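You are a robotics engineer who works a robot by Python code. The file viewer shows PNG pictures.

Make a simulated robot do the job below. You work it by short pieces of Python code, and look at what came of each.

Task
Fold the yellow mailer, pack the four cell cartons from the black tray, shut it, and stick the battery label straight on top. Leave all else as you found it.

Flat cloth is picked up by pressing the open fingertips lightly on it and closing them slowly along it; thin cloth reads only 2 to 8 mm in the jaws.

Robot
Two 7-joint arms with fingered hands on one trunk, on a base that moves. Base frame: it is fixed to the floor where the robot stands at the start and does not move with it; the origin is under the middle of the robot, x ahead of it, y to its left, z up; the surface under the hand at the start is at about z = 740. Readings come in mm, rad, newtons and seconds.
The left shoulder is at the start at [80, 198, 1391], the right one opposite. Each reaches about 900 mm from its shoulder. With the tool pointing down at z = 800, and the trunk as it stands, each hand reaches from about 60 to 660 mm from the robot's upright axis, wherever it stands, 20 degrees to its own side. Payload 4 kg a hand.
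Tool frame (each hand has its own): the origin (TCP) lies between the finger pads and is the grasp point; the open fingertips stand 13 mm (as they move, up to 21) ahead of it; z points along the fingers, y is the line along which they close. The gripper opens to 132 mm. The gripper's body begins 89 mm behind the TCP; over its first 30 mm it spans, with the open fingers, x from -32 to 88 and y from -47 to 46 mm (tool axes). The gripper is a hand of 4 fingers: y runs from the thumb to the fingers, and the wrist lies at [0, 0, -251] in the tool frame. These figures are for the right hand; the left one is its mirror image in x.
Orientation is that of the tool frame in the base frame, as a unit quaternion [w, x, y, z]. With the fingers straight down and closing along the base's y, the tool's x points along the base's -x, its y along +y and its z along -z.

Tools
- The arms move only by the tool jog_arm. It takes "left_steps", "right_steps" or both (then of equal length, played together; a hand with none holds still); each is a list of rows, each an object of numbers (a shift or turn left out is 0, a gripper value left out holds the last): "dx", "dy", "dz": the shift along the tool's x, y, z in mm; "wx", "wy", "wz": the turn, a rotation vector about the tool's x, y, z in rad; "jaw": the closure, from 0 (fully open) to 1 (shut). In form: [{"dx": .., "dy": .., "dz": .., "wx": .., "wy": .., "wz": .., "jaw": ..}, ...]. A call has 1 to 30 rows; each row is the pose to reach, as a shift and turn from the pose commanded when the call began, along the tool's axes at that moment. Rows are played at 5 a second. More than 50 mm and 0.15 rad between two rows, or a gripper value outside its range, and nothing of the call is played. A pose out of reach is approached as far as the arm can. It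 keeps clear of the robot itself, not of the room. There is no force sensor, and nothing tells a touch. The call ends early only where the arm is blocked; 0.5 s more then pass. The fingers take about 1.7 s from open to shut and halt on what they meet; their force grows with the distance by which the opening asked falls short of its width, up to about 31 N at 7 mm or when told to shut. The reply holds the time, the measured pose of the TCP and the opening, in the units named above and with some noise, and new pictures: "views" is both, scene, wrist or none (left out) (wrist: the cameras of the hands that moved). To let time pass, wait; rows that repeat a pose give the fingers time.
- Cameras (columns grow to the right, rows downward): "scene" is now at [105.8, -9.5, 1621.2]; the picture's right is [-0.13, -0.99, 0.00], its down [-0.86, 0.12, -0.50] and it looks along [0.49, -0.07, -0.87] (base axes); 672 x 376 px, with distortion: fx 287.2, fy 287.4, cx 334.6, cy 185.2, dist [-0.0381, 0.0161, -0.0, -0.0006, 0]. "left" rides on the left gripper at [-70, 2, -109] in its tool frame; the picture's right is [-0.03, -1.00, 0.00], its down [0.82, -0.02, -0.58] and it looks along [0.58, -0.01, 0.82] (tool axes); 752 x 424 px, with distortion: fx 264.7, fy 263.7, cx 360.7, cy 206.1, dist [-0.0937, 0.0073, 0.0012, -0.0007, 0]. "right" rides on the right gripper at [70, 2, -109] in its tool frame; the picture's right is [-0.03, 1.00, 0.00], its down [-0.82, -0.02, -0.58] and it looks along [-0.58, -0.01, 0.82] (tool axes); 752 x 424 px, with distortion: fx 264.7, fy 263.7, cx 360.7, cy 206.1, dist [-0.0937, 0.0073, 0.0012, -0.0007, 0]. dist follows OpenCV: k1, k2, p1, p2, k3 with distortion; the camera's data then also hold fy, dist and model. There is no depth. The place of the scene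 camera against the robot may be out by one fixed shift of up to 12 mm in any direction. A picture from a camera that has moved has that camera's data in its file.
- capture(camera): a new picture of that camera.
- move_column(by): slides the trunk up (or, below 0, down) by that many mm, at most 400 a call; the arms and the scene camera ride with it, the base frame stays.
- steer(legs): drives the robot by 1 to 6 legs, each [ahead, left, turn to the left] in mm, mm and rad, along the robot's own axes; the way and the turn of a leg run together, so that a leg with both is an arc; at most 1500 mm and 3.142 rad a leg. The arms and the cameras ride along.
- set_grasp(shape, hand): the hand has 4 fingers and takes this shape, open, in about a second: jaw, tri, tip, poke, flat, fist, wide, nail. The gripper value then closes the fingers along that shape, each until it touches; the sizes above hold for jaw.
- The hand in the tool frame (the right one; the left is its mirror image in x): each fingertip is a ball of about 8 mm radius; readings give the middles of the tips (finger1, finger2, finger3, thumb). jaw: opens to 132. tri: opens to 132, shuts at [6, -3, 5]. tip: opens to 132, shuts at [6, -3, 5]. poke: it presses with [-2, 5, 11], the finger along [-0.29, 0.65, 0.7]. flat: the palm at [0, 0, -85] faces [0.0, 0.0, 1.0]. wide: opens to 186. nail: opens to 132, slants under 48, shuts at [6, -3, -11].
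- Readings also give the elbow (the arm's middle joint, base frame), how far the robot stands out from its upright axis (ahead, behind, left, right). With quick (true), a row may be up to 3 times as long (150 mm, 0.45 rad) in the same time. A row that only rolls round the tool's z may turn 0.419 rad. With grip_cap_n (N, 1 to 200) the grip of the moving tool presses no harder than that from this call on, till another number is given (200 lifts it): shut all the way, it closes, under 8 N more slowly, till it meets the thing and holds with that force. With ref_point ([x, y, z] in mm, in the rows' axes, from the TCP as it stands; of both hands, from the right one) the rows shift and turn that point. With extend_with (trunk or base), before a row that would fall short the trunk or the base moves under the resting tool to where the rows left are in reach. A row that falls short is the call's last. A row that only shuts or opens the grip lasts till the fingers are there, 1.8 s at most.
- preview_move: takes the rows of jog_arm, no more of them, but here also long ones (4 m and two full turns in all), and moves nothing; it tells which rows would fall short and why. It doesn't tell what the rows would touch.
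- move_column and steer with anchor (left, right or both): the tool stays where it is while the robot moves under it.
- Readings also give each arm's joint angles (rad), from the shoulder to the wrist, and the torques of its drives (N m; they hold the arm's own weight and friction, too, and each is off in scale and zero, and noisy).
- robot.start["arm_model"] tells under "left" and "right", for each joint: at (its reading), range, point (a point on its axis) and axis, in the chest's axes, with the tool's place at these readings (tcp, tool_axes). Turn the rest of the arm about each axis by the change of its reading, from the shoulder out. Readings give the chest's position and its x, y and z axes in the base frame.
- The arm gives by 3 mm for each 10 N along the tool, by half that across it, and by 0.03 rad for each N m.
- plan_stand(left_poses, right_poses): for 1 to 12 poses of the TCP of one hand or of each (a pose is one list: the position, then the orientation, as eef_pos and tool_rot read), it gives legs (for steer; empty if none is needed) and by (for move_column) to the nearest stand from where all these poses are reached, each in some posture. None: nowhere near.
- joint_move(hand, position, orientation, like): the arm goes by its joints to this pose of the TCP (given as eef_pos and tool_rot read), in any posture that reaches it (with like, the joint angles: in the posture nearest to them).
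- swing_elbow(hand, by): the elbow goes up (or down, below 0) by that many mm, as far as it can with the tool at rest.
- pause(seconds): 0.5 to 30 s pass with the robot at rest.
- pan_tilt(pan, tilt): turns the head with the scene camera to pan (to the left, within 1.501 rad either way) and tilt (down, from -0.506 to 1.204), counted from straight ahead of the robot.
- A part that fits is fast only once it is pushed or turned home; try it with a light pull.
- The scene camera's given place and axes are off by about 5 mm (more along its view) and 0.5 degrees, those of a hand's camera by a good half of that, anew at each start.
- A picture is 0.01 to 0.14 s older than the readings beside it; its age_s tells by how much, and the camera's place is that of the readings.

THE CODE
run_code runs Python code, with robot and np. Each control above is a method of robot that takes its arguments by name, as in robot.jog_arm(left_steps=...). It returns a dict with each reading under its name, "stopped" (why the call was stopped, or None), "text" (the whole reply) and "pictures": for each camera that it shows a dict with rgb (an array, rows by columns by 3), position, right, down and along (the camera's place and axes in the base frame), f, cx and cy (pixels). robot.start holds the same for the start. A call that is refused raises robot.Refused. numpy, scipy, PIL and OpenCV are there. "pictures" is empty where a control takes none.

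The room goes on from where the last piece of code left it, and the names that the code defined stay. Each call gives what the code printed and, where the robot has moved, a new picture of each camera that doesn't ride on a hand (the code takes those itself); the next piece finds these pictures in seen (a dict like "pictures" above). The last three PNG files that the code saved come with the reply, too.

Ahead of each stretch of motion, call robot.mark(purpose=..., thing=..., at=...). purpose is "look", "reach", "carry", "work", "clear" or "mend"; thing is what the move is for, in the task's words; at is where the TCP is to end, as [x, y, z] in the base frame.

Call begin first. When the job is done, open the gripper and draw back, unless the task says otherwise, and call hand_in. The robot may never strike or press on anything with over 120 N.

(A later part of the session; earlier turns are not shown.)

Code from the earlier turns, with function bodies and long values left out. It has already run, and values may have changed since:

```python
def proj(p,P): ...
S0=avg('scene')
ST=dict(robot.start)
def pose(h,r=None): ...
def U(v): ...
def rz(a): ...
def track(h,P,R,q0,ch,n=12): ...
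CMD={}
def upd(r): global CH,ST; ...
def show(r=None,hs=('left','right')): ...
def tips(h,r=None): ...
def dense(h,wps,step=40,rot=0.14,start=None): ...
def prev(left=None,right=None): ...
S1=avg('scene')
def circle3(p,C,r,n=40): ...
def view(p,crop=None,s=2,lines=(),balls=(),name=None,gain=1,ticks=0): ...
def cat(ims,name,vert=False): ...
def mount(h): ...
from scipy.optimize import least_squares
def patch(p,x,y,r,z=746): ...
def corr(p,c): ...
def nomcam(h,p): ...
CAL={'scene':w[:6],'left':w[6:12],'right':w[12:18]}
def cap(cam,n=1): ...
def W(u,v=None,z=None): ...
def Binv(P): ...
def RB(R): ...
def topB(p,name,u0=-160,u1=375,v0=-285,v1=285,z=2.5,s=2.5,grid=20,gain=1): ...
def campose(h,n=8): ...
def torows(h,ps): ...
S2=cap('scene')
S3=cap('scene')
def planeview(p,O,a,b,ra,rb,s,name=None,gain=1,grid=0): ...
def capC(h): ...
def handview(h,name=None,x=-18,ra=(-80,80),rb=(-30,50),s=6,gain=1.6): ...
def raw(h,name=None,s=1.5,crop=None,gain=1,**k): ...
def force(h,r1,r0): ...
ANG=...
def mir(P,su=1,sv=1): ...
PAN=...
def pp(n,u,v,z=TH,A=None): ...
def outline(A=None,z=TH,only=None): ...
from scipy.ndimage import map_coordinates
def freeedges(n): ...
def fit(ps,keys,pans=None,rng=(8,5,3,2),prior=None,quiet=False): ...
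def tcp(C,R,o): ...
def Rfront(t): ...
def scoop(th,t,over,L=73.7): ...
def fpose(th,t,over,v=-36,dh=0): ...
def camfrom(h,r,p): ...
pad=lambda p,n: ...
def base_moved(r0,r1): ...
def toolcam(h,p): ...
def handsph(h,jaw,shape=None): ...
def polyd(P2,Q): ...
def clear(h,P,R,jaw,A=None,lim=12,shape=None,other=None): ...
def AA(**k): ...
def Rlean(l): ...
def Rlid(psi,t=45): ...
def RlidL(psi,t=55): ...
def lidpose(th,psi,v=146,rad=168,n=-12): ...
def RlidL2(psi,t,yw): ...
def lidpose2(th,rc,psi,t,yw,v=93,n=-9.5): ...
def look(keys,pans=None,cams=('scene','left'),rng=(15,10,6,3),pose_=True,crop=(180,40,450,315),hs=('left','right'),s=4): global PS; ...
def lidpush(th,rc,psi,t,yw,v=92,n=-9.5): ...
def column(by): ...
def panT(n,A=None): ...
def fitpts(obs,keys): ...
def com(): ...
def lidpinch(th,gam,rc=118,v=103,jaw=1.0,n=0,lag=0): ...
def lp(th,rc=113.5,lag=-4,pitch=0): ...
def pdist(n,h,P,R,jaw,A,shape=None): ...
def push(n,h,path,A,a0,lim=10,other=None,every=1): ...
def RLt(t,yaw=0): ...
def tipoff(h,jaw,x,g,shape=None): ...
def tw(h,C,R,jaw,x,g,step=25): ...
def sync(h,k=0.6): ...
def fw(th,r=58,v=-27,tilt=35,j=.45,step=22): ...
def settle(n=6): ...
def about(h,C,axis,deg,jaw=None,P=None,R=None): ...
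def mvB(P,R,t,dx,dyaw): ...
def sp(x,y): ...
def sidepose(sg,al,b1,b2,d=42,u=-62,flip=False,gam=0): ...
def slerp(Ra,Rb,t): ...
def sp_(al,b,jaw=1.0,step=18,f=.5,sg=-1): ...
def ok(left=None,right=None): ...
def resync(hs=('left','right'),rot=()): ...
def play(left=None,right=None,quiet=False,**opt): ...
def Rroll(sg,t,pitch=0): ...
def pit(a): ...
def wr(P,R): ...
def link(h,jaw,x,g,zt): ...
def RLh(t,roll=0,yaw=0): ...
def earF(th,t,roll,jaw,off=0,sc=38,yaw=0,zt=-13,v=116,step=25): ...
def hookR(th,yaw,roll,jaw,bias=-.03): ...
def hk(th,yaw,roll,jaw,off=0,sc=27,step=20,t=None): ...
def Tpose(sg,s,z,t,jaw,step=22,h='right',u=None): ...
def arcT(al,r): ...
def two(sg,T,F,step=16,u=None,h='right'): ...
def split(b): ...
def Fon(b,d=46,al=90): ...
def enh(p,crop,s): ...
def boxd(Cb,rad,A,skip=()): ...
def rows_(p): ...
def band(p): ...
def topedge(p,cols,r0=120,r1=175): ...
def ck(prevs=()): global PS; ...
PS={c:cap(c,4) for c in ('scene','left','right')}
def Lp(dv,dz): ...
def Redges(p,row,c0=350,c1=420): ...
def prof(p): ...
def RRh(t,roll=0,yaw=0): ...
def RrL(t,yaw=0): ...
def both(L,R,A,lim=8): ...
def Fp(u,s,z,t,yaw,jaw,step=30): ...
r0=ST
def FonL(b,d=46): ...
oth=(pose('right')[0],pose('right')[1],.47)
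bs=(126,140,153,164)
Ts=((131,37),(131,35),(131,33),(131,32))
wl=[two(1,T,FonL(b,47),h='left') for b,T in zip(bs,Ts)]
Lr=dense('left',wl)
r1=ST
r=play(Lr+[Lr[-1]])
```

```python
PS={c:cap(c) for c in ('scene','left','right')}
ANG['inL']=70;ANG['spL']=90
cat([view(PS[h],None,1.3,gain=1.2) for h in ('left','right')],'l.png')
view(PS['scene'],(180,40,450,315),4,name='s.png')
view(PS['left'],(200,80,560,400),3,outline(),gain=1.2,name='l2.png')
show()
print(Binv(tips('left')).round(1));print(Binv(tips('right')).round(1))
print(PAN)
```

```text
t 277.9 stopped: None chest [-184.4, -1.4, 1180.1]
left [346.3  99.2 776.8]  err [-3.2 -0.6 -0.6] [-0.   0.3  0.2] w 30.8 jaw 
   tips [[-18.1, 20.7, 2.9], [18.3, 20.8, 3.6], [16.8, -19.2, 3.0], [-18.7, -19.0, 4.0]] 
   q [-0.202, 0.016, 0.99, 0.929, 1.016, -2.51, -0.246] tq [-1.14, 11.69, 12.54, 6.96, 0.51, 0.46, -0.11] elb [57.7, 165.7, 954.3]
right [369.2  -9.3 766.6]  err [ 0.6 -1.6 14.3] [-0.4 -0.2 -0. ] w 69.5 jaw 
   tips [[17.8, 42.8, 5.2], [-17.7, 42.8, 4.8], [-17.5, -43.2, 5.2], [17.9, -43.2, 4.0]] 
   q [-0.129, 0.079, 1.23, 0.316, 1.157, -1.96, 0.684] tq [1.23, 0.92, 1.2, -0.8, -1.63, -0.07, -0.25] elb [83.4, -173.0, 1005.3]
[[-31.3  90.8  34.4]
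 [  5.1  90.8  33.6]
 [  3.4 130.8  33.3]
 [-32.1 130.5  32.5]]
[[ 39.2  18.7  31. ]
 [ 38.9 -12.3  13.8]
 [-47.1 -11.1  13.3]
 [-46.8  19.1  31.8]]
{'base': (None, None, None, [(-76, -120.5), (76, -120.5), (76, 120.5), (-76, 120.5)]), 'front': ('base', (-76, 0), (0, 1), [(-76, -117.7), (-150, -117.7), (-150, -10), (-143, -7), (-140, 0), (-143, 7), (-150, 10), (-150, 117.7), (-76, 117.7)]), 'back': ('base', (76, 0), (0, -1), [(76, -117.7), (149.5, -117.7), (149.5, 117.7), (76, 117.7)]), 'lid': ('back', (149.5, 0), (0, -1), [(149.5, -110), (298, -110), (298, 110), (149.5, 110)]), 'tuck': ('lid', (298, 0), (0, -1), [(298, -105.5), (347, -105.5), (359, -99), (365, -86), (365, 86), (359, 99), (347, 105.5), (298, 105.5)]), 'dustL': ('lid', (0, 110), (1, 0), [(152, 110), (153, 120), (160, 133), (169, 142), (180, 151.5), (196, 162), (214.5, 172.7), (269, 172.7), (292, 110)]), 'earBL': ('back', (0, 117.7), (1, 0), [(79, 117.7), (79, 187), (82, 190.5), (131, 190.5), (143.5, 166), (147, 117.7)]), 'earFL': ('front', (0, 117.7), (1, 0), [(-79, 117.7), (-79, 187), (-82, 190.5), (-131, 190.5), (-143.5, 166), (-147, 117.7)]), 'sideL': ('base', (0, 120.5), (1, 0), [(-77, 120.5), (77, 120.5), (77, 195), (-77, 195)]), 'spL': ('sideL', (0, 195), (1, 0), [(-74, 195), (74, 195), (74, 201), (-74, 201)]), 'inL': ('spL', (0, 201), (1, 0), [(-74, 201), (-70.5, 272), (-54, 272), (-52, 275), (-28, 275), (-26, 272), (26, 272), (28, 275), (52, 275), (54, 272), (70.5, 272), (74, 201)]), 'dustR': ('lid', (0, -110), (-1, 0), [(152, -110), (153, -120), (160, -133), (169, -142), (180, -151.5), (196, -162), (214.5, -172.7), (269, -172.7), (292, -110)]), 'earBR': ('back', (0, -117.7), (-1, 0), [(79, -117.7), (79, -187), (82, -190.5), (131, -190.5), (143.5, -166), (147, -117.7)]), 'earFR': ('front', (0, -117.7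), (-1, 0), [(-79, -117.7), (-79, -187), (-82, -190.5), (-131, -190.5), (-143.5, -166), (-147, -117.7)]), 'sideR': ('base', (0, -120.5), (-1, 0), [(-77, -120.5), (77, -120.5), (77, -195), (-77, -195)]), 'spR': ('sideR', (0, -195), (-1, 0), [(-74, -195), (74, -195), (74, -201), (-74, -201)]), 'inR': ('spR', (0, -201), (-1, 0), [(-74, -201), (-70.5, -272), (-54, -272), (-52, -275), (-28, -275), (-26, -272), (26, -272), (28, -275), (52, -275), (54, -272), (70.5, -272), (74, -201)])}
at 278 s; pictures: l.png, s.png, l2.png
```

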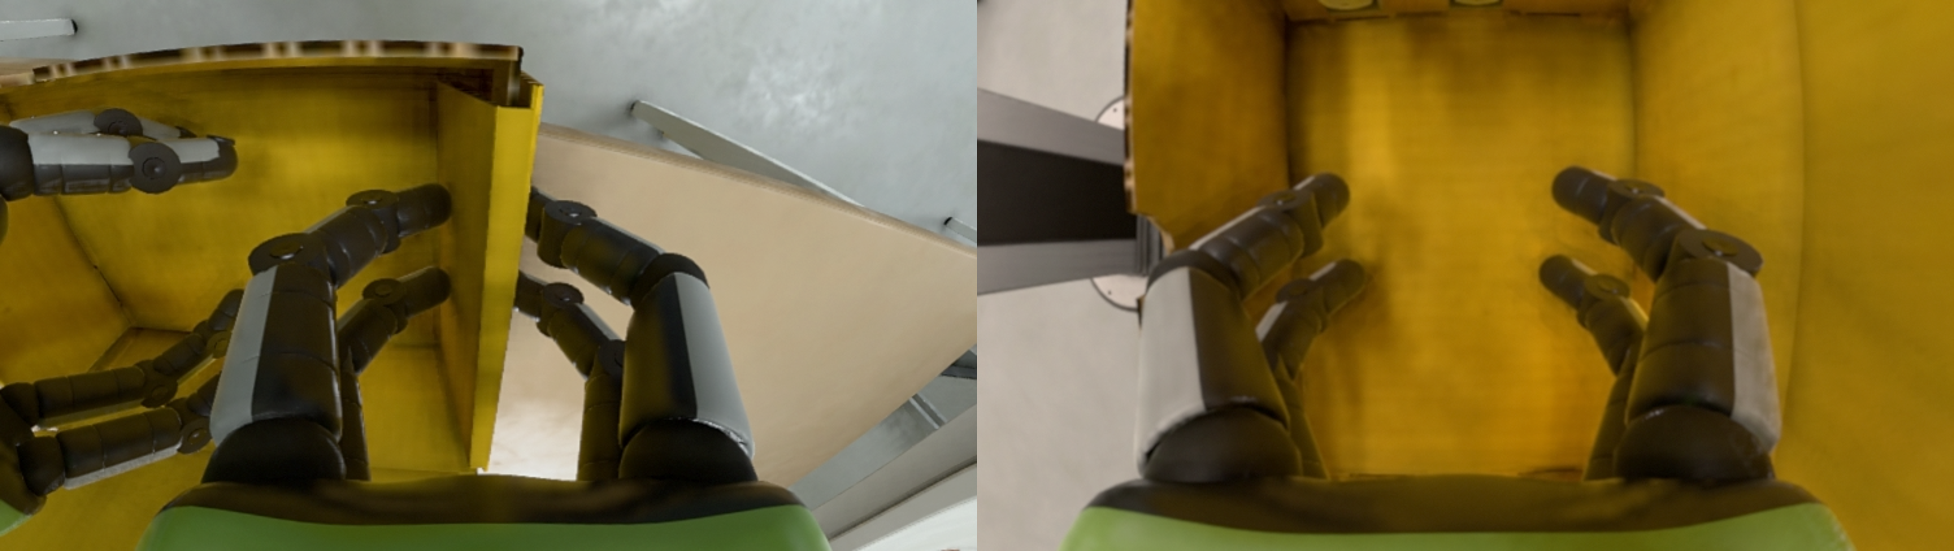

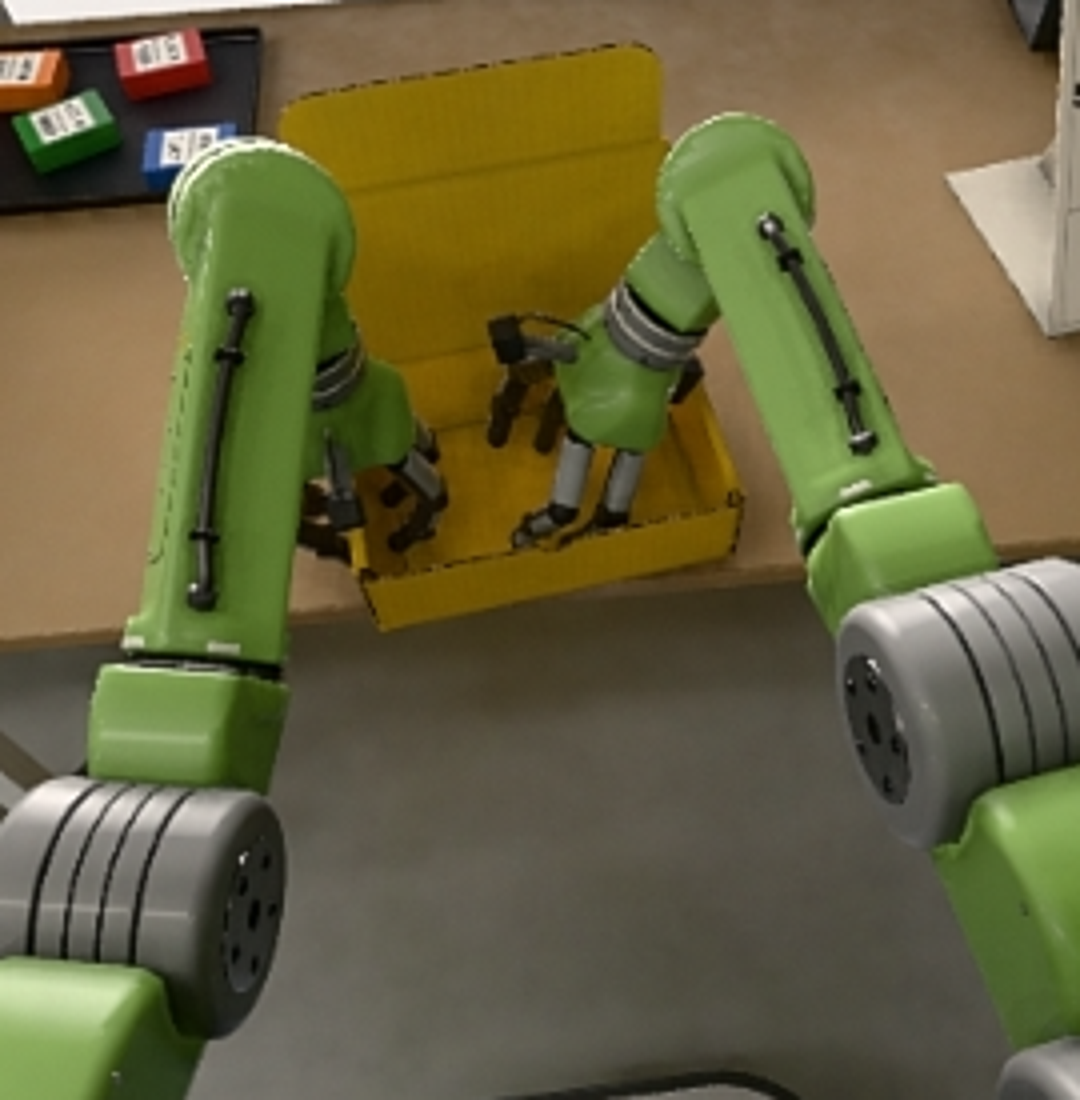

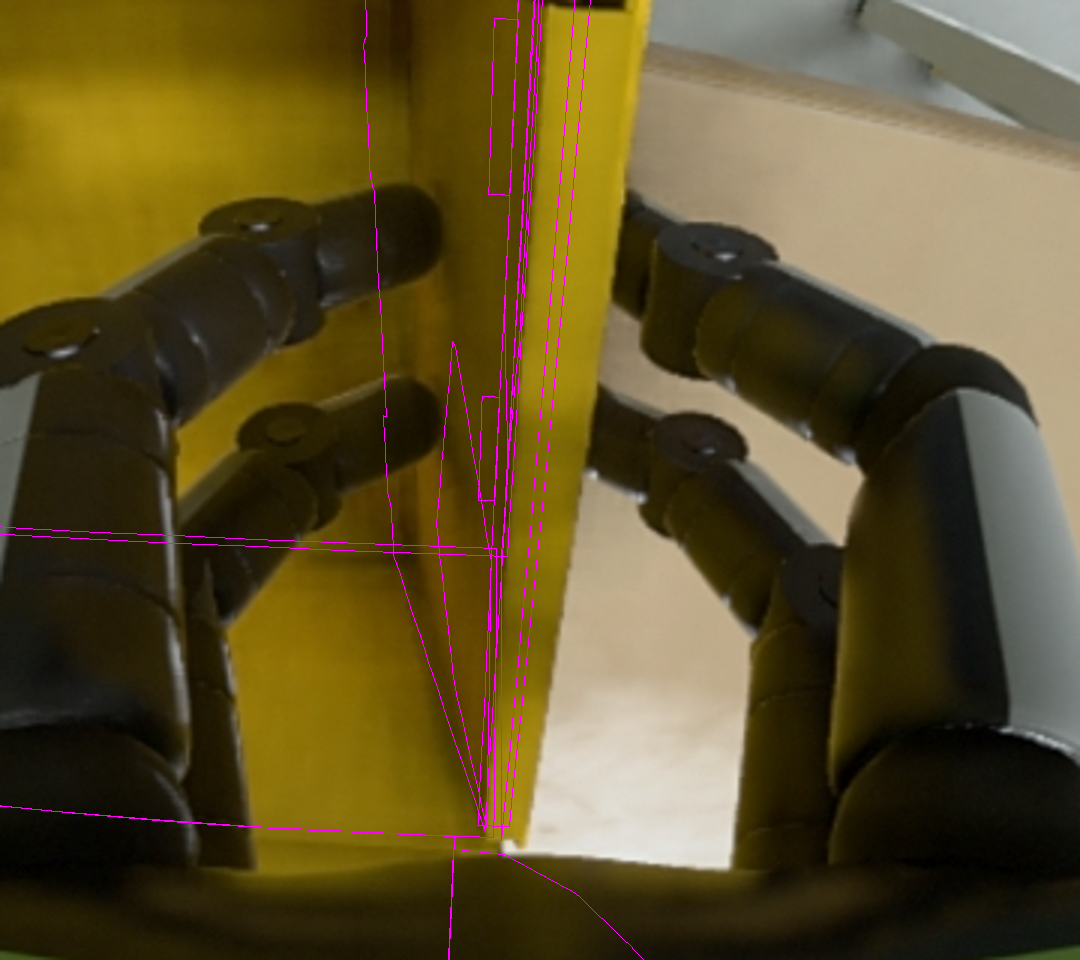

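```python
r0=dict(ST)
uL=Binv(CMD['left'][0])[0];print(uL,Binv(CMD['left'][0]))
R=Rroll(+1,1.3)
def PT(s,z,j,t=1.3):
    R=Rroll(+1,t)
    return (tcp(W(uL,s,z),R,tipoff('left',j,0,-1)),R,j)
L=[PT(131.5,32,0.865),PT(131.5,31,0.90),PT(131.5,30.5,0.93)]
L.append((L[-1][0]+[0,0,-1.5],L[-1][1],1.0));L+= [L[-1]]*3
for l in L: print(Binv(l[0]).round(1),l[2])
ok(L)
robot.mark(purpose='work',thing='left inner wall of the yellow mailer',at=L[-1][0].round().tolist())
r=play(L);settle()
print(force('left',ST,r0).round(1));print(Binv(tips('left')).round(1))
PS={c:cap(c) for c in ('scene','left','right')}
cat([view(PS[h],None,1.3,gain=1.2) for h in ('left','right')],'l.png')
view(PS['left'],(250,20,520,380),3,gain=1.4,name='l2.png')
```

```text
-10.00000000000004 [-10.    111.779  37.421]
[-10.  114.7  37.4] 0.865
[-10.  117.   36.3] 0.9
[-10.  119.   35.8] 0.93
[-10.  119.   34.3] 1.0
[-10.  119.   34.3] 1.0
[-10.  119.   34.3] 1.0
[-10.  119.   34.3] 1.0
every row is in reach
left fingertips at the last pose, as now bent (base frame): [[332.0, 89.0, 771.0], [368.0, 94.0, 771.0], [364.0, 125.0, 770.0], [327.0, 121.0, 770.0]]
t 280.1 stopped: None chest [-184.3, -1.2, 1180.2]
left [344.9 107.8 775. ]  err [-3.8  0.9  0.7] [0.  0.3 0.2] w 16.4 jaw 
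   tips [[-17.4, 10.9, 1.3], [17.8, 9.1, 2.2], [17.9, -8.5, 1.3], [-19.2, -8.4, 1.8]] 
   q [-0.187, 0.005, 0.991, 0.939, 1.014, -2.51, -0.264] tq [-1.84, 12.26, 12.54, 6.75, 0.83, 0.77, -0.08] elb [52.1, 170.6, 954.5]
[-1.   1.5  0.5]
[[-31.  109.3  34. ]
 [  4.2 111.2  32.9]
 [  4.2 128.9  33.4]
 [-32.9 128.6  33.1]]
at 280 s; pictures: scene, l.png, l2.png
```

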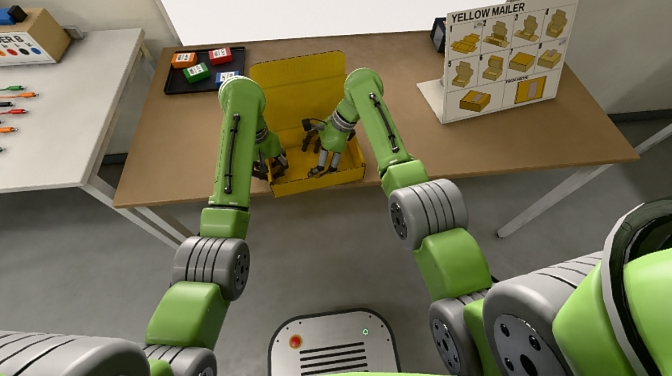

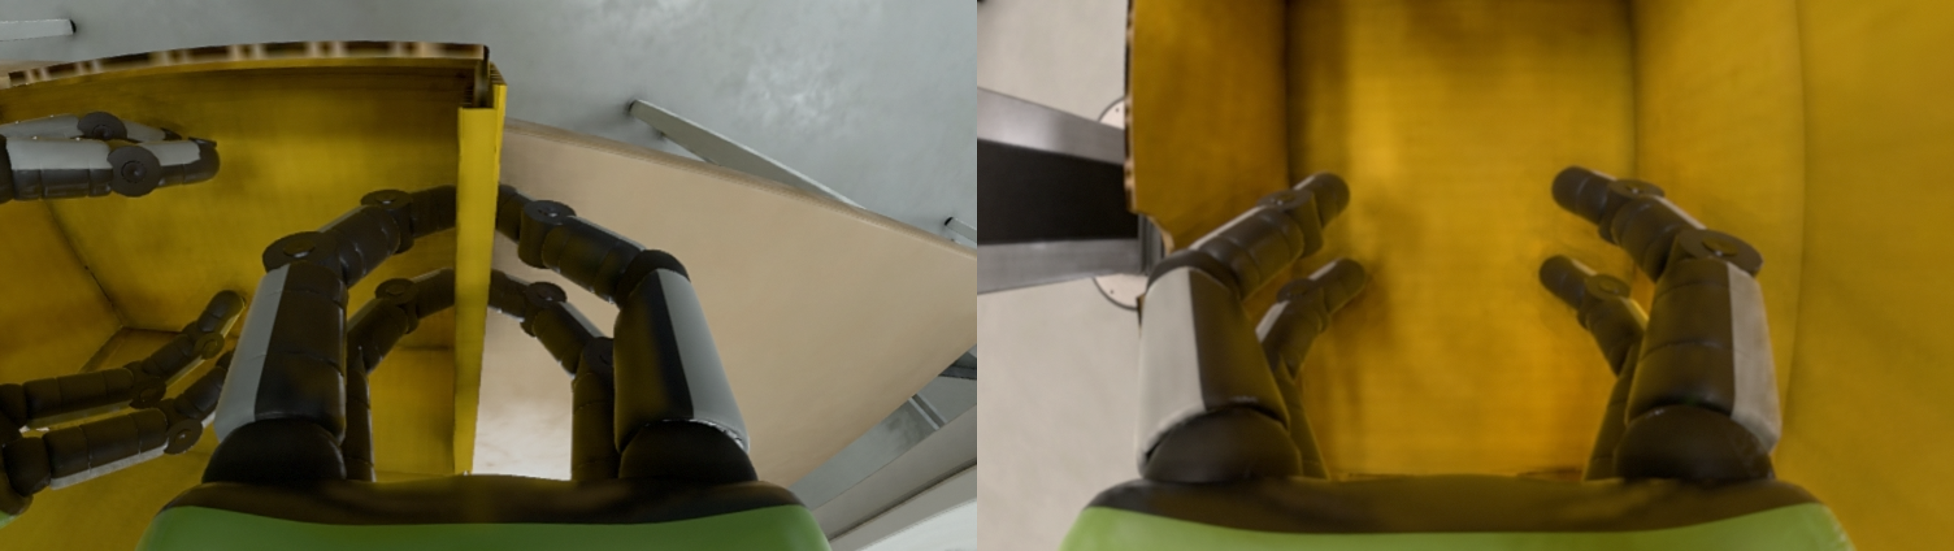

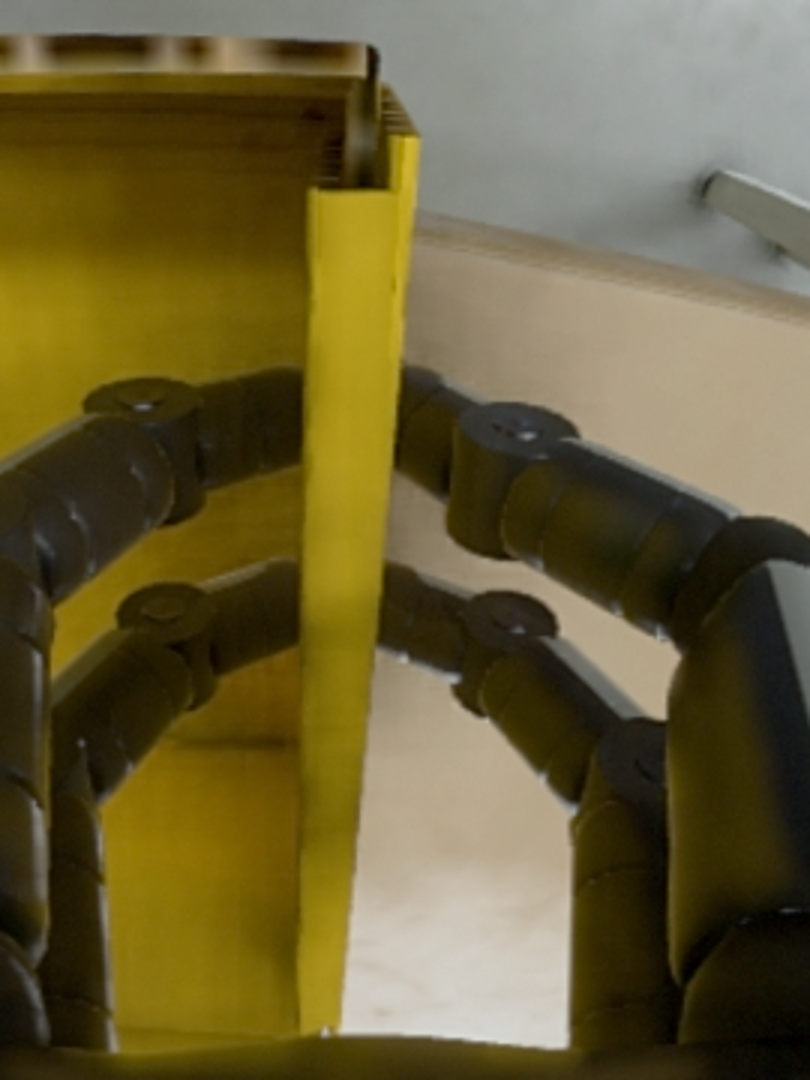

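```python
r0=dict(ST)
P0,R0_=CMD['left']
Rt=Rroll(+1,-2.5)
L=[(P0+[0,0,-5],Rt,1.0),(P0+[0,0,-9],Rt,1.0),(P0+[0,0,-9],Rt,1.0),(P0+[0,0,-2],R0_,1.0)]
L+=[PT(133,31,0.88),PT(133,32,0.80),PT(133,32,0.80)]
ok(L)
robot.mark(purpose='work',thing='left tabs of the yellow mailer',at=L[-1][0].round().tolist())
r=play(L);settle()
print(force('left',ST,r0).round(1));print(Binv(tips('left')).round(1))
PS={c:cap(c) for c in ('scene','left','right')}
cat([view(PS[h],None,1.3,gain=1.2) for h in ('left','right')],'l.png')
view(PS['left'],(250,20,520,380),3,gain=1.4,name='l2.png')
```

```text
every row is in reach
left fingertips at the last pose, as now bent (base frame): [[332.0, 88.0, 775.0], [368.0, 93.0, 775.0], [366.0, 111.0, 774.0], [329.0, 107.0, 775.0]]
t 282.0 stopped: None chest [-184.7, -0.7, 1180.0]
left [346.5 101.7 777.6]  err [-3.   1.8  0.1] [0.5 0.6 0.1] w 25.7 jaw 
   tips [[-18.3, 13.1, 0.7], [18.4, 13.6, -0.3], [18.3, -15.3, 3.4], [-19.0, -15.7, 3.5]] 
   q [-0.204, 0.016, 1.0, 0.915, 1.009, -2.51, -0.248] tq [-3.16, 14.28, 13.72, 7.82, 1.39, 1.33, -0.13] elb [60.1, 161.9, 955.1]
[-1.2  2.7 -2.4]
[[-31.1 100.9  37.2]
 [  5.6 100.5  37.9]
 [  5.5 129.4  33.8]
 [-31.8 129.7  34.1]]
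at 282 s; pictures: scene, l.png, l2.png
```

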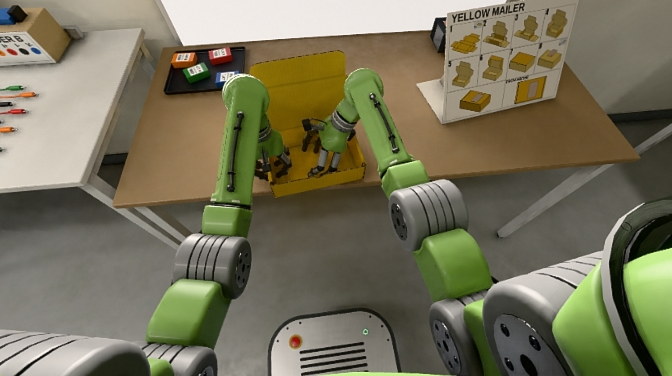

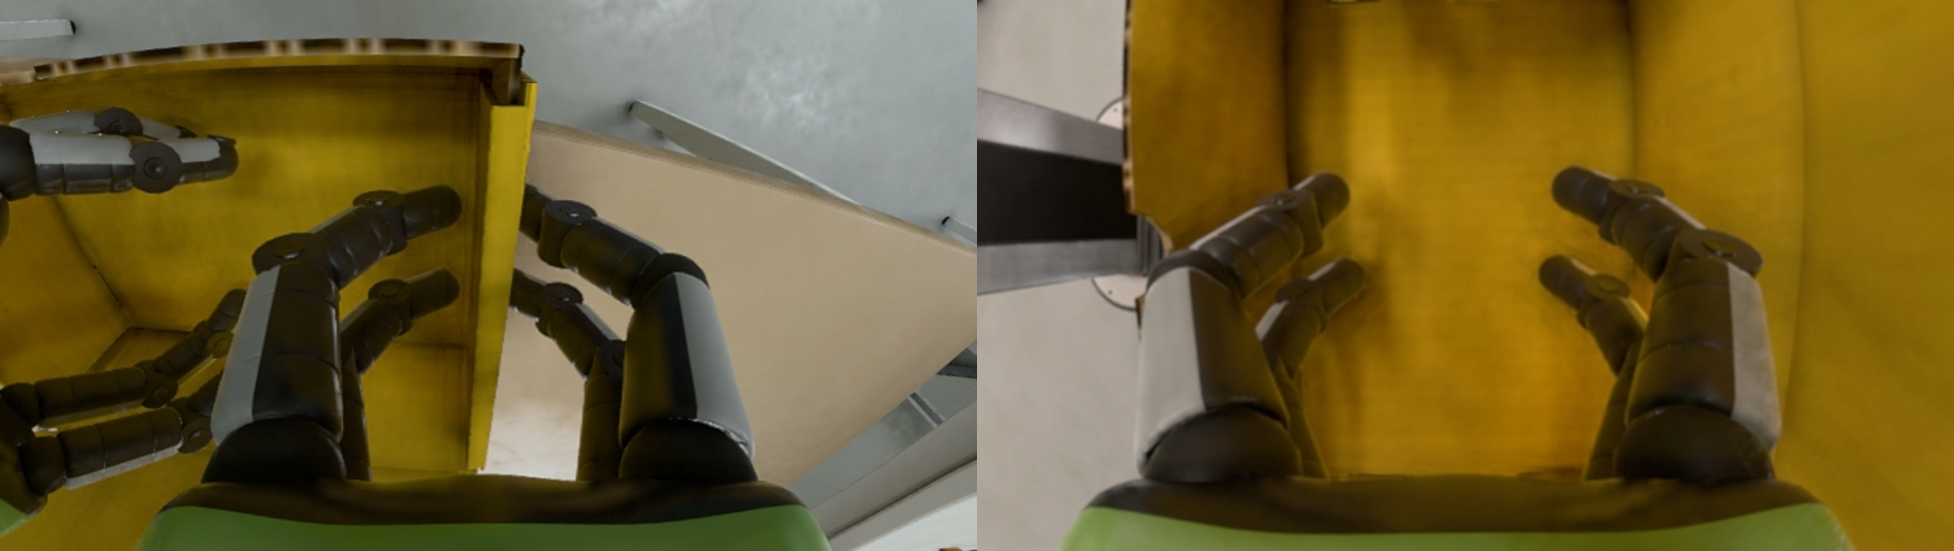

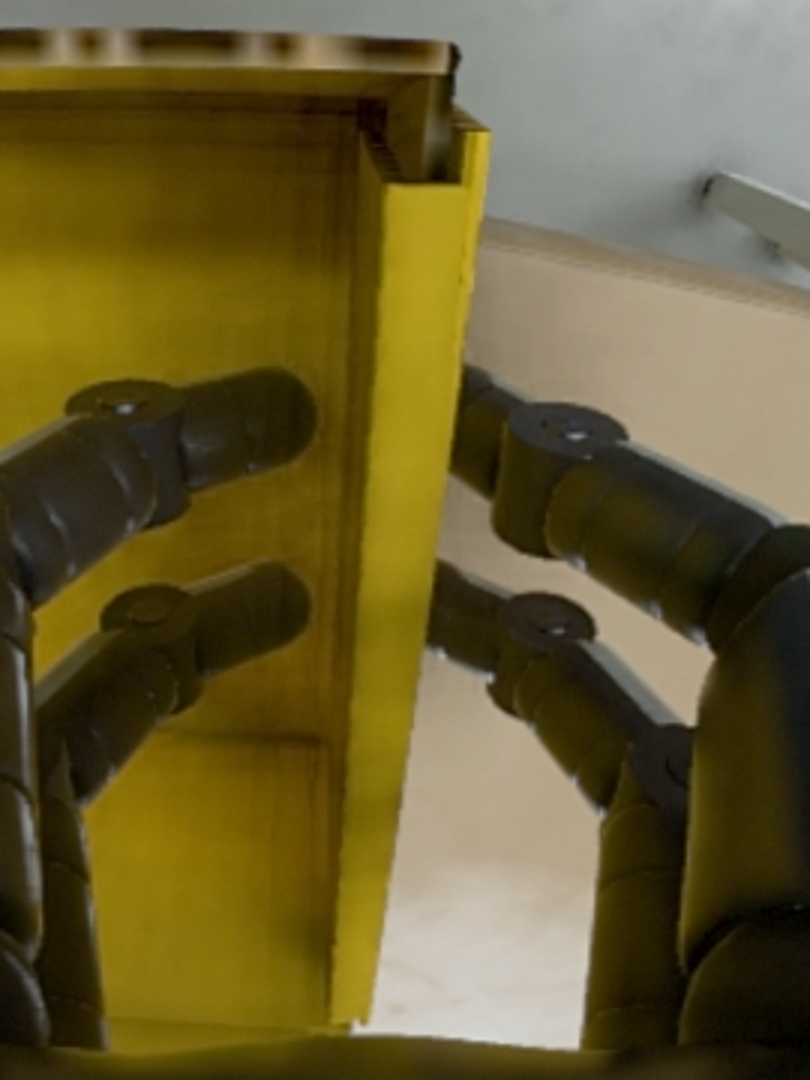

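```python
ANG.update(sideL=90,spL=90,inL=90)
R=CMD['left'][1]
L=dense('left',[(W(-10,113,40),R,0.66),(W(-10,115,70),R,0.6,30),(W(-10,118,125),R,0.55,40)])
for l in L: print(Binv(l[0]).round(0),round(l[2],2),clear('left',*l,ANG,10))
ok(L)
robot.mark(purpose='clear',thing='left wall of the yellow mailer',at=L[-1][0].round().tolist())
r=play(L);settle()
PS={c:cap(c) for c in ('scene','left','right')}
cat([view(PS[h],None,1.3,gain=1.2) for h in ('left','right')],'l.png')
view(PS['scene'],(180,40,450,315),4,name='s.png')
print({k:v for k,v in ST.items() if 'stand' in k or 'base' in k})
```

```text
[-10. 112.  39.] 0.73 ['sideL:T-d(out) 8']
[-10. 113.  40.] 0.66 []
[-10. 114.  55.] 0.63 []
[-10. 115.  70.] 0.6 []
[-10. 117.  98.] 0.57 []
[-10. 118. 125.] 0.55 []
every row is in reach
left fingertips at the last pose, as now bent (base frame): [[332.0, 91.0, 864.0], [368.0, 96.0, 863.0], [365.0, 124.0, 861.0], [328.0, 120.0, 861.0]]
t 284.3 stopped: None chest [-184.4, -1.9, 1180.2]
left [350.5 103.2 864.7]  err [ 1.7 -2.7 -0.3] [ 0.1  0.3 -0. ] w 59.1 jaw 
   tips [[-18.1, 36.7, 5.0], [18.4, 37.3, 5.2], [18.2, -37.9, 4.4], [-17.5, -36.7, 4.3]] 
   q [-0.19, 0.016, 1.346, 0.665, 1.211, -2.745, -0.063] tq [-0.73, 12.75, 13.12, 6.66, 0.15, 0.16, -0.04] elb [67.6, 163.2, 1012.3]
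{'stands out': [629.0, 275.0, 277.0, 275.0]}
at 284 s; pictures: scene, l.png, s.png
```

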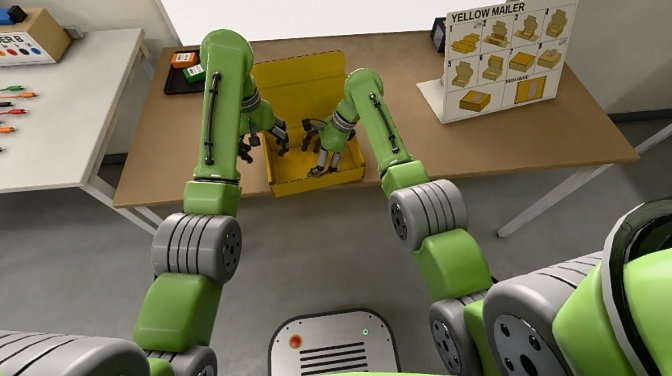

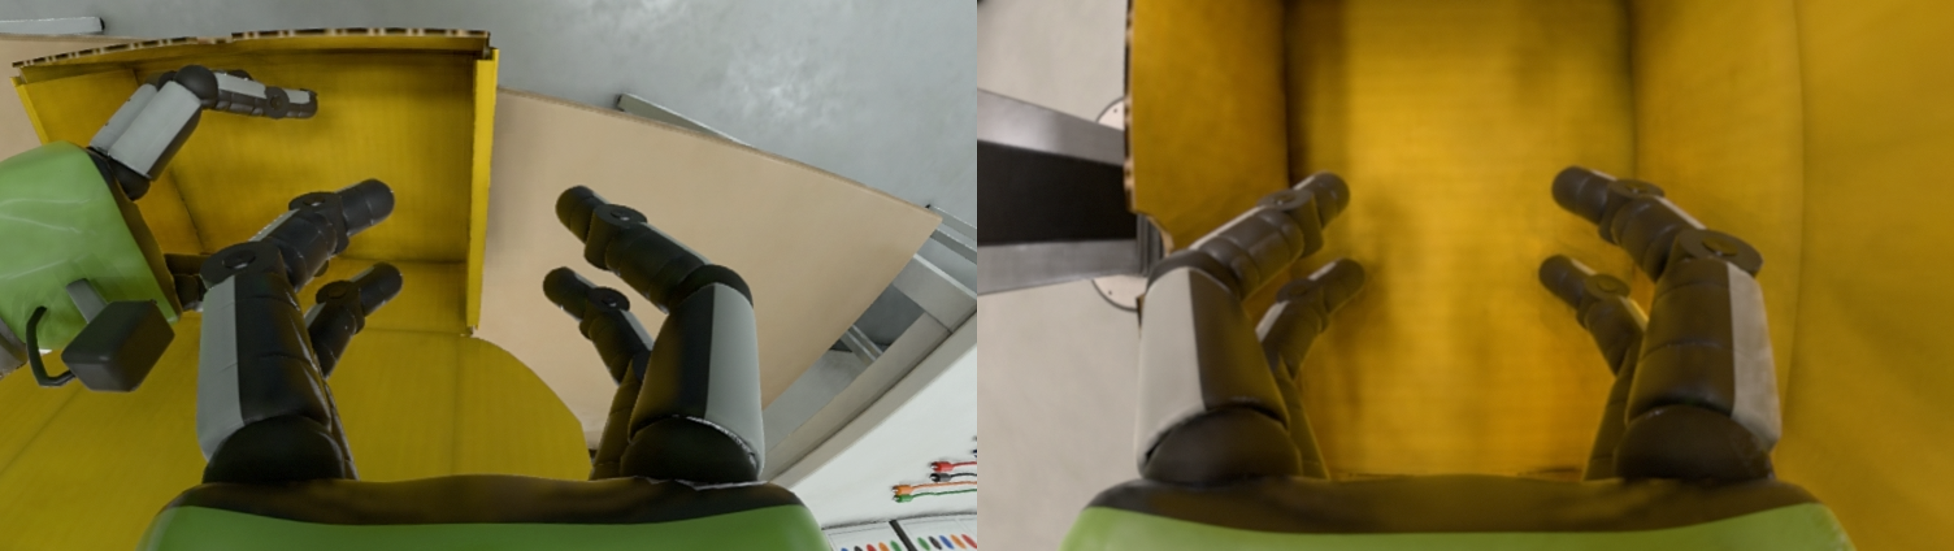

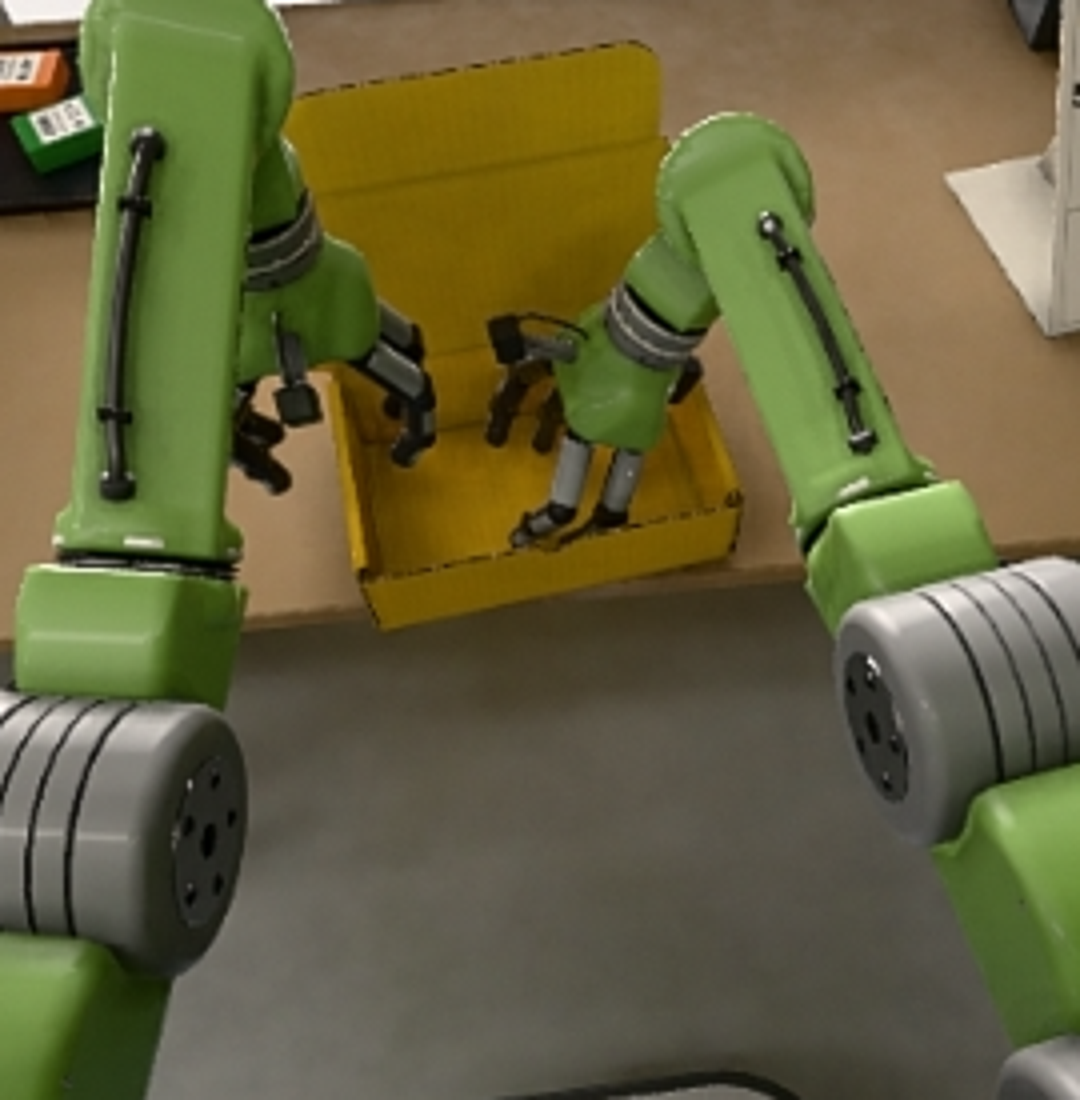

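```python
for n in ['S0','S1','S2','S3','L0','L1','R0','R1']:
    p=globals()[n];print(n,np.round(p['position']),np.round(p['along'],2),proj(p,np.array([[820,330,775.]])).round())
def cropP(p,P,r,s,name=None,lines=(),gain=1,ticks=0):
    u,v=proj(p,np.array([P],float))[0];u=int(u);v=int(v)
    return view(p,(u-r,v-int(r*.75),u+r,v+int(r*.75)),s,lines,name=name,gain=gain,ticks=ticks)
cat([cropP(S0,(820,330,770),60,8,ticks=10),cropP(S1,(820,330,770),60,8,ticks=10)],'a.png')
cat([cropP(S2,(820,330,770),60,8,ticks=10),cropP(S3,(820,330,770),60,8,ticks=10)],'b.png')
```

```text
S0 [ 106.  -10. 1621.] [ 0.49 -0.07 -0.87] [[219. 144.]]
S1 [ 296.   -8. 1618.] [ 0.49 -0.06 -0.87] [[216. 186.]]
S2 [ 289.   -9. 1618.] [ 0.5  -0.06 -0.87] [[216. 185.]]
S3 [ 289.   -9. 1488.] [ 0.5  -0.06 -0.87] [[201. 164.]]
L0 [ 521.  342. 1020.] [-0.58 -0.02 -0.82] [[-10000. -10000.]]
L1 [ 709.  346. 1019.] [-0.58 -0.02 -0.81] [[ 389. -147.]]
R0 [ 270. -307. 1086.] [ 0.58 -0.01 -0.82] [[627. 312.]]
R1 [ 461. -305. 1085.] [ 0.58 -0.01 -0.82] [[674. 258.]]
at 284 s; pictures: a.png, b.png
```

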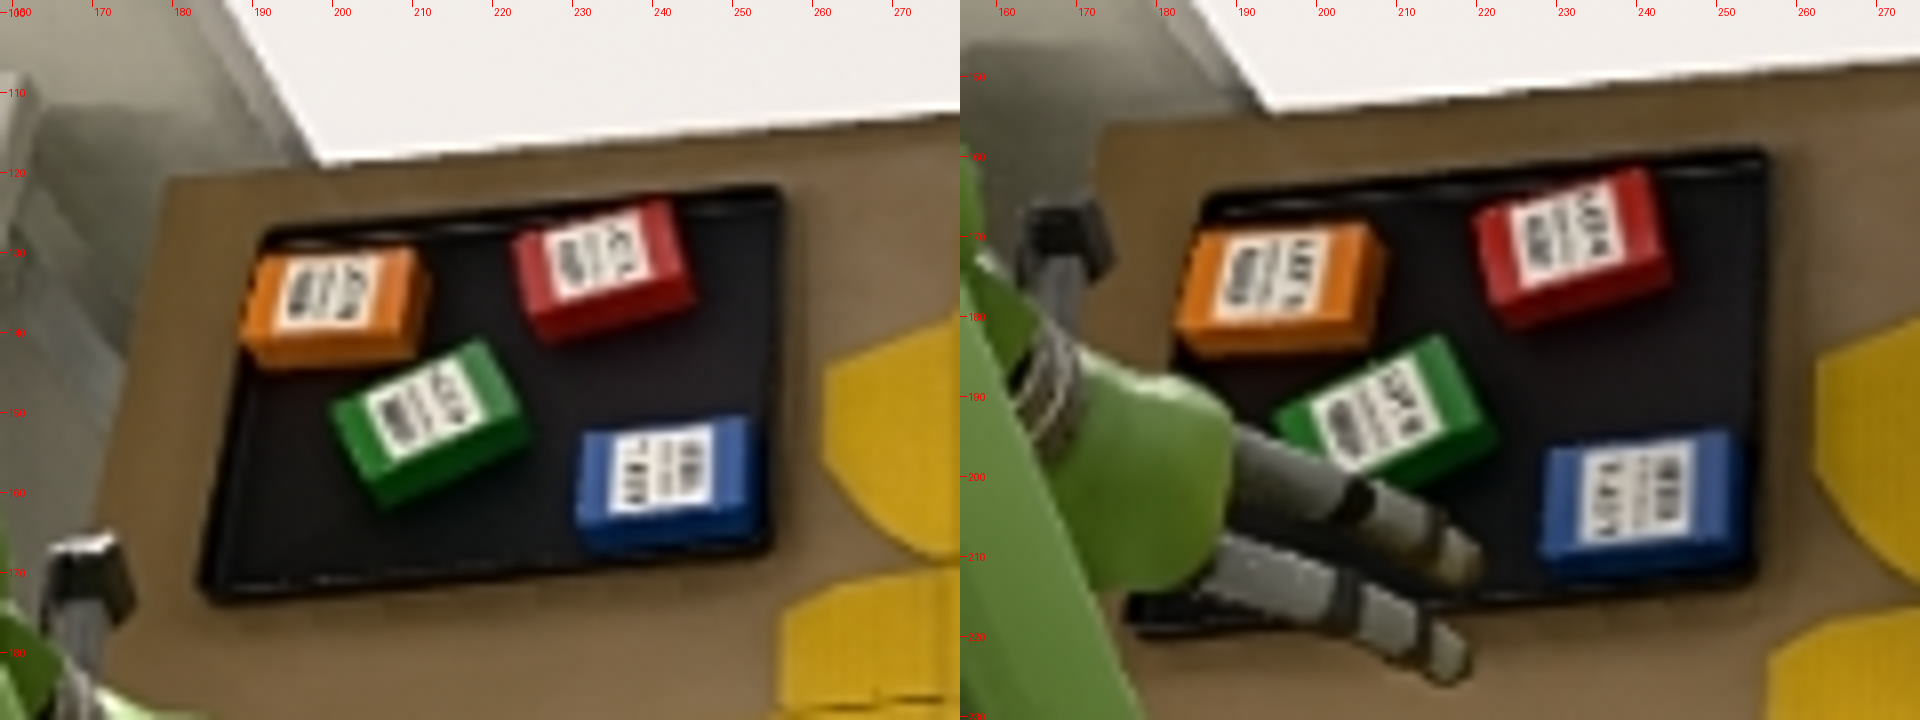

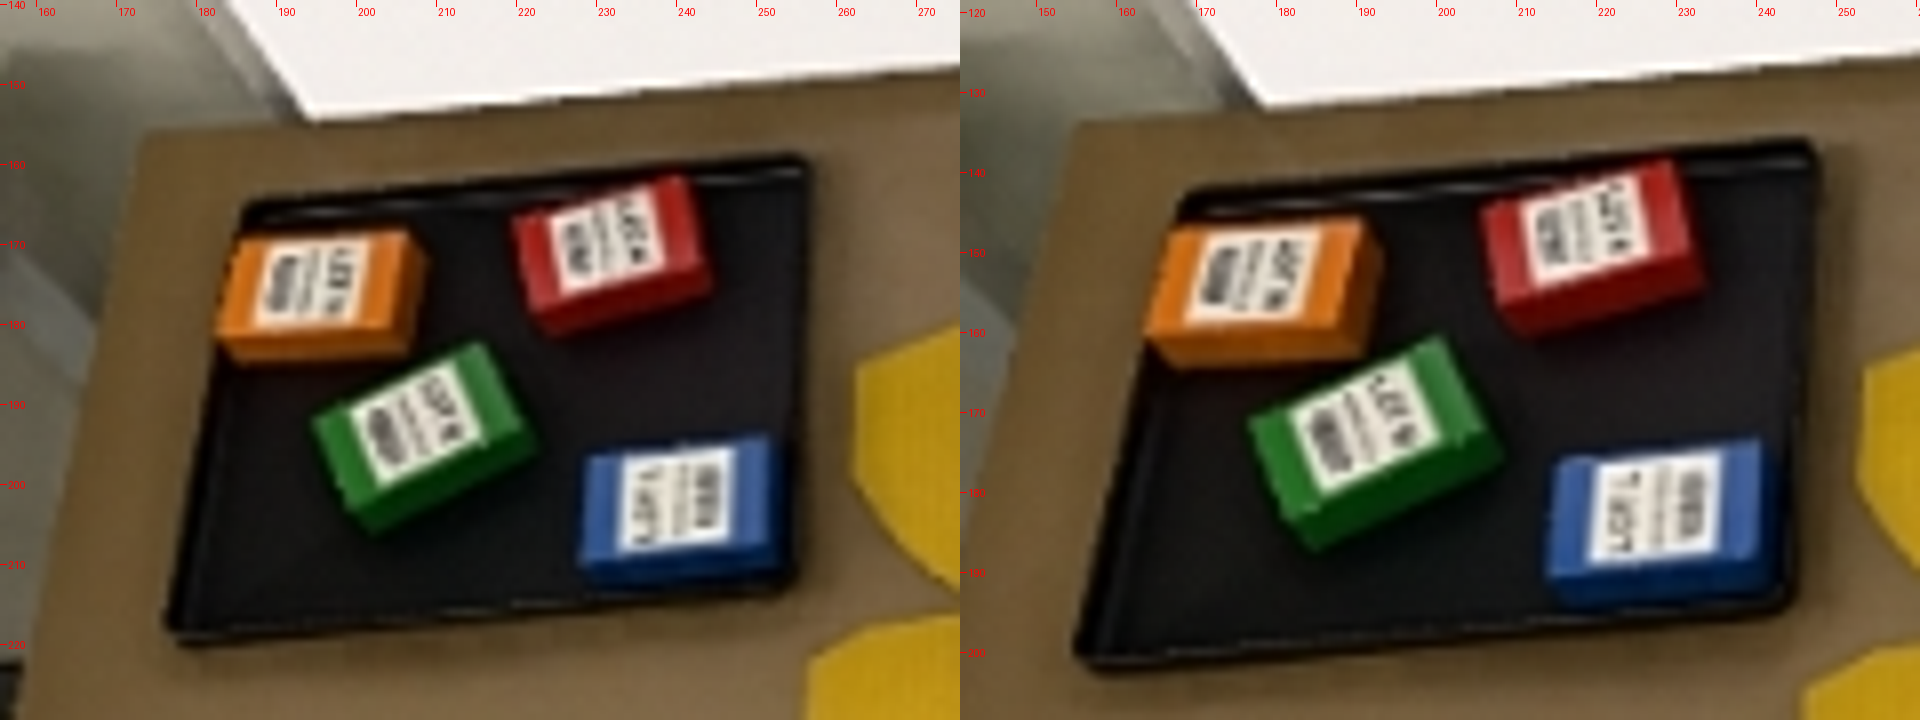

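```python
print(CAL)
CT={'blue':[755,250,0.],'green':[812,362,20.],'red':[880,283,10.],'orange':[872,408,-5.]}
CD=dict(L=75.,Wd=48.,H=32.,z0=743.)
def ccorn(c,D=None,z0=None):
    D=D or CD;x,y,a=c[:3];z0=(c[3] if len(c)>3 else D['z0']) if z0 is None else z0
    P=np.array([(sx*D['Wd']/2,sy*D['L']/2,sz*D['H']) for sz in(0,1) for sx,sy in((-1,-1),(1,-1),(1,1),(-1,1))])
    return P@rz(a).T+[x,y,z0]
CF=[(4,5,6,7),(0,1,5,4),(1,2,6,5),(2,3,7,6),(3,0,4,7),(3,2,1,0)]
def cedges(P,o,sil=True):
    cen=P.mean(0);cnt={}
    for f in CF:
        m=P[list(f)].mean(0)
        if (m-cen)@(o-m)>0:
            for i in range(4):
                e=tuple(sorted((f[i],f[(i+1)%4])));cnt[e]=cnt.get(e,0)+1
    return [e for e,k in cnt.items() if k==1 or not sil]
def clines(p,names=None,T=None):
    T=T or CT;out=[]
    for n in names or T:
        P=ccorn(T[n]);out+=[P[list(e)] for e in cedges(P,np.array(p['position']),False)]
    return out
def chroma(p,n):
    a=p['rgb'].astype(float);r,g,b=a[...,0],a[...,1],a[...,2]
    return {'blue':b-r,'green':g-np.maximum(r*1.15,b),'red':r-1.6*g,'orange':r-1.6*b-.3*g}[n]
def cfit(ps,names,dims=(),rng=(8,5,3,2),T=None,quiet=False,thr=10):
    T=T or CT
    def put(w):
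        for i,n in enumerate(names): T[n][:3]=list(w[3*i:3*i+3])
        for i,k in enumerate(dims): CD[k]=w[3*len(names)+i]
    w=np.array(sum([list(T[n][:3]) for n in names],[])+[CD[k] for k in dims],float);w0=w.copy()
    F={(j,n):chroma(p,n) for j,p in enumerate(ps) for n in names}
    for rg in rng:
        put(w);M=[]
        for j,p in enumerate(ps):
            o=np.array(p['position'])
            for n in names:
                P=ccorn(T[n]);uc=proj(p,P.mean(0)[None])[0];f=F[j,n];sc=p['f']/np.linalg.norm(P.mean(0)-o);A=[]
                for e in cedges(P,o):
                    Ln=np.linalg.norm(P[e[0]]-P[e[1]])
                    for t in np.linspace(.15,.85,max(2,int(Ln/7))):
                        X=P[e[0]]*(1-t)+P[e[1]]*t;uv,uv2=proj(p,np.array([X,X+U(P[e[1]]-P[e[0]])]))
                        if not(6<uv[0]<f.shape[1]-6 and 6<uv[1]<f.shape[0]-6): continue
                        d=U(uv2-uv);nn=np.array([d[1],-d[0]]);nn*=np.sign(nn@(uv-uc))
                        R_=max(1.5,rg*sc);s=np.arange(-R_-1.5,R_+1.51,.25);q=uv+s[:,None]*nn;v=map_coordinates(f,[q[:,1],q[:,0]],order=1,mode='nearest')
                        g=v[:-8]-v[8:];k=g.argmax()
                        if k in(0,len(g)-1) or g[k]<thr or v[k]<thr: continue
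                        ww=np.clip(g-.6*g[k],0,None)*(np.abs(np.arange(len(g))-k)<6);kk=(ww*np.arange(len(g))).sum()/ww.sum()
                        A.append((e[0],e[1],t,*(uv+(s[4]+kk*.25)*nn),*nn))
                if A: M.append((p,n,np.array(A),np.sqrt(sc)))
        def res(w):
            put(w);o=[]
            for p,n,A,s in M:
                P=ccorn(T[n]);X=P[A[:,0].astype(int)]*(1-A[:,2:3])+P[A[:,1].astype(int)]*A[:,2:3];o.append(((proj(p,X)-A[:,3:5])*A[:,5:7]).sum(1)/s)
            return np.concatenate(o+[(w-w0)*.02])
        so=least_squares(res,w,loss='cauchy',f_scale=max(.5,rg/5),max_nfev=15);w=so.x
    put(w)
    if not quiet: print({n:np.round(T[n],1).tolist() for n in names},{k:round(CD[k],1) for k in CD},'n',len(so.fun),'med',np.median(np.abs(so.fun)).round(2))
SS=[corr(p,CAL['scene']) for p in (S0,S2,S3)]
cfit(SS,list(CT),('L','Wd','H'),rng=(12,8,5,3,2))
cat([cropP(p,(820,330,770),50,9,lines=clines(p)) for p in SS[::2]],'a.png')
```

```text
{'scene': array([ 0.793,  3.308, -2.427, -0.003,  0.   ,  0.004]), 'left': array([-0.531, -0.806,  0.081,  0.003,  0.001,  0.002]), 'right': array([-2.403,  2.954,  5.537,  0.   ,  0.003,  0.004])}
{'blue': [749.3, 248.0, 0.9], 'green': [800.1, 360.9, 25.2], 'red': [883.3, 284.3, 13.0], 'orange': [878.4, 413.7, -2.7]} {'L': np.float64(74.7), 'Wd': np.float64(54.3), 'H': np.float64(25.8), 'z0': 743.0} n 455 med 0.52
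at 284 s; pictures: a.png
```

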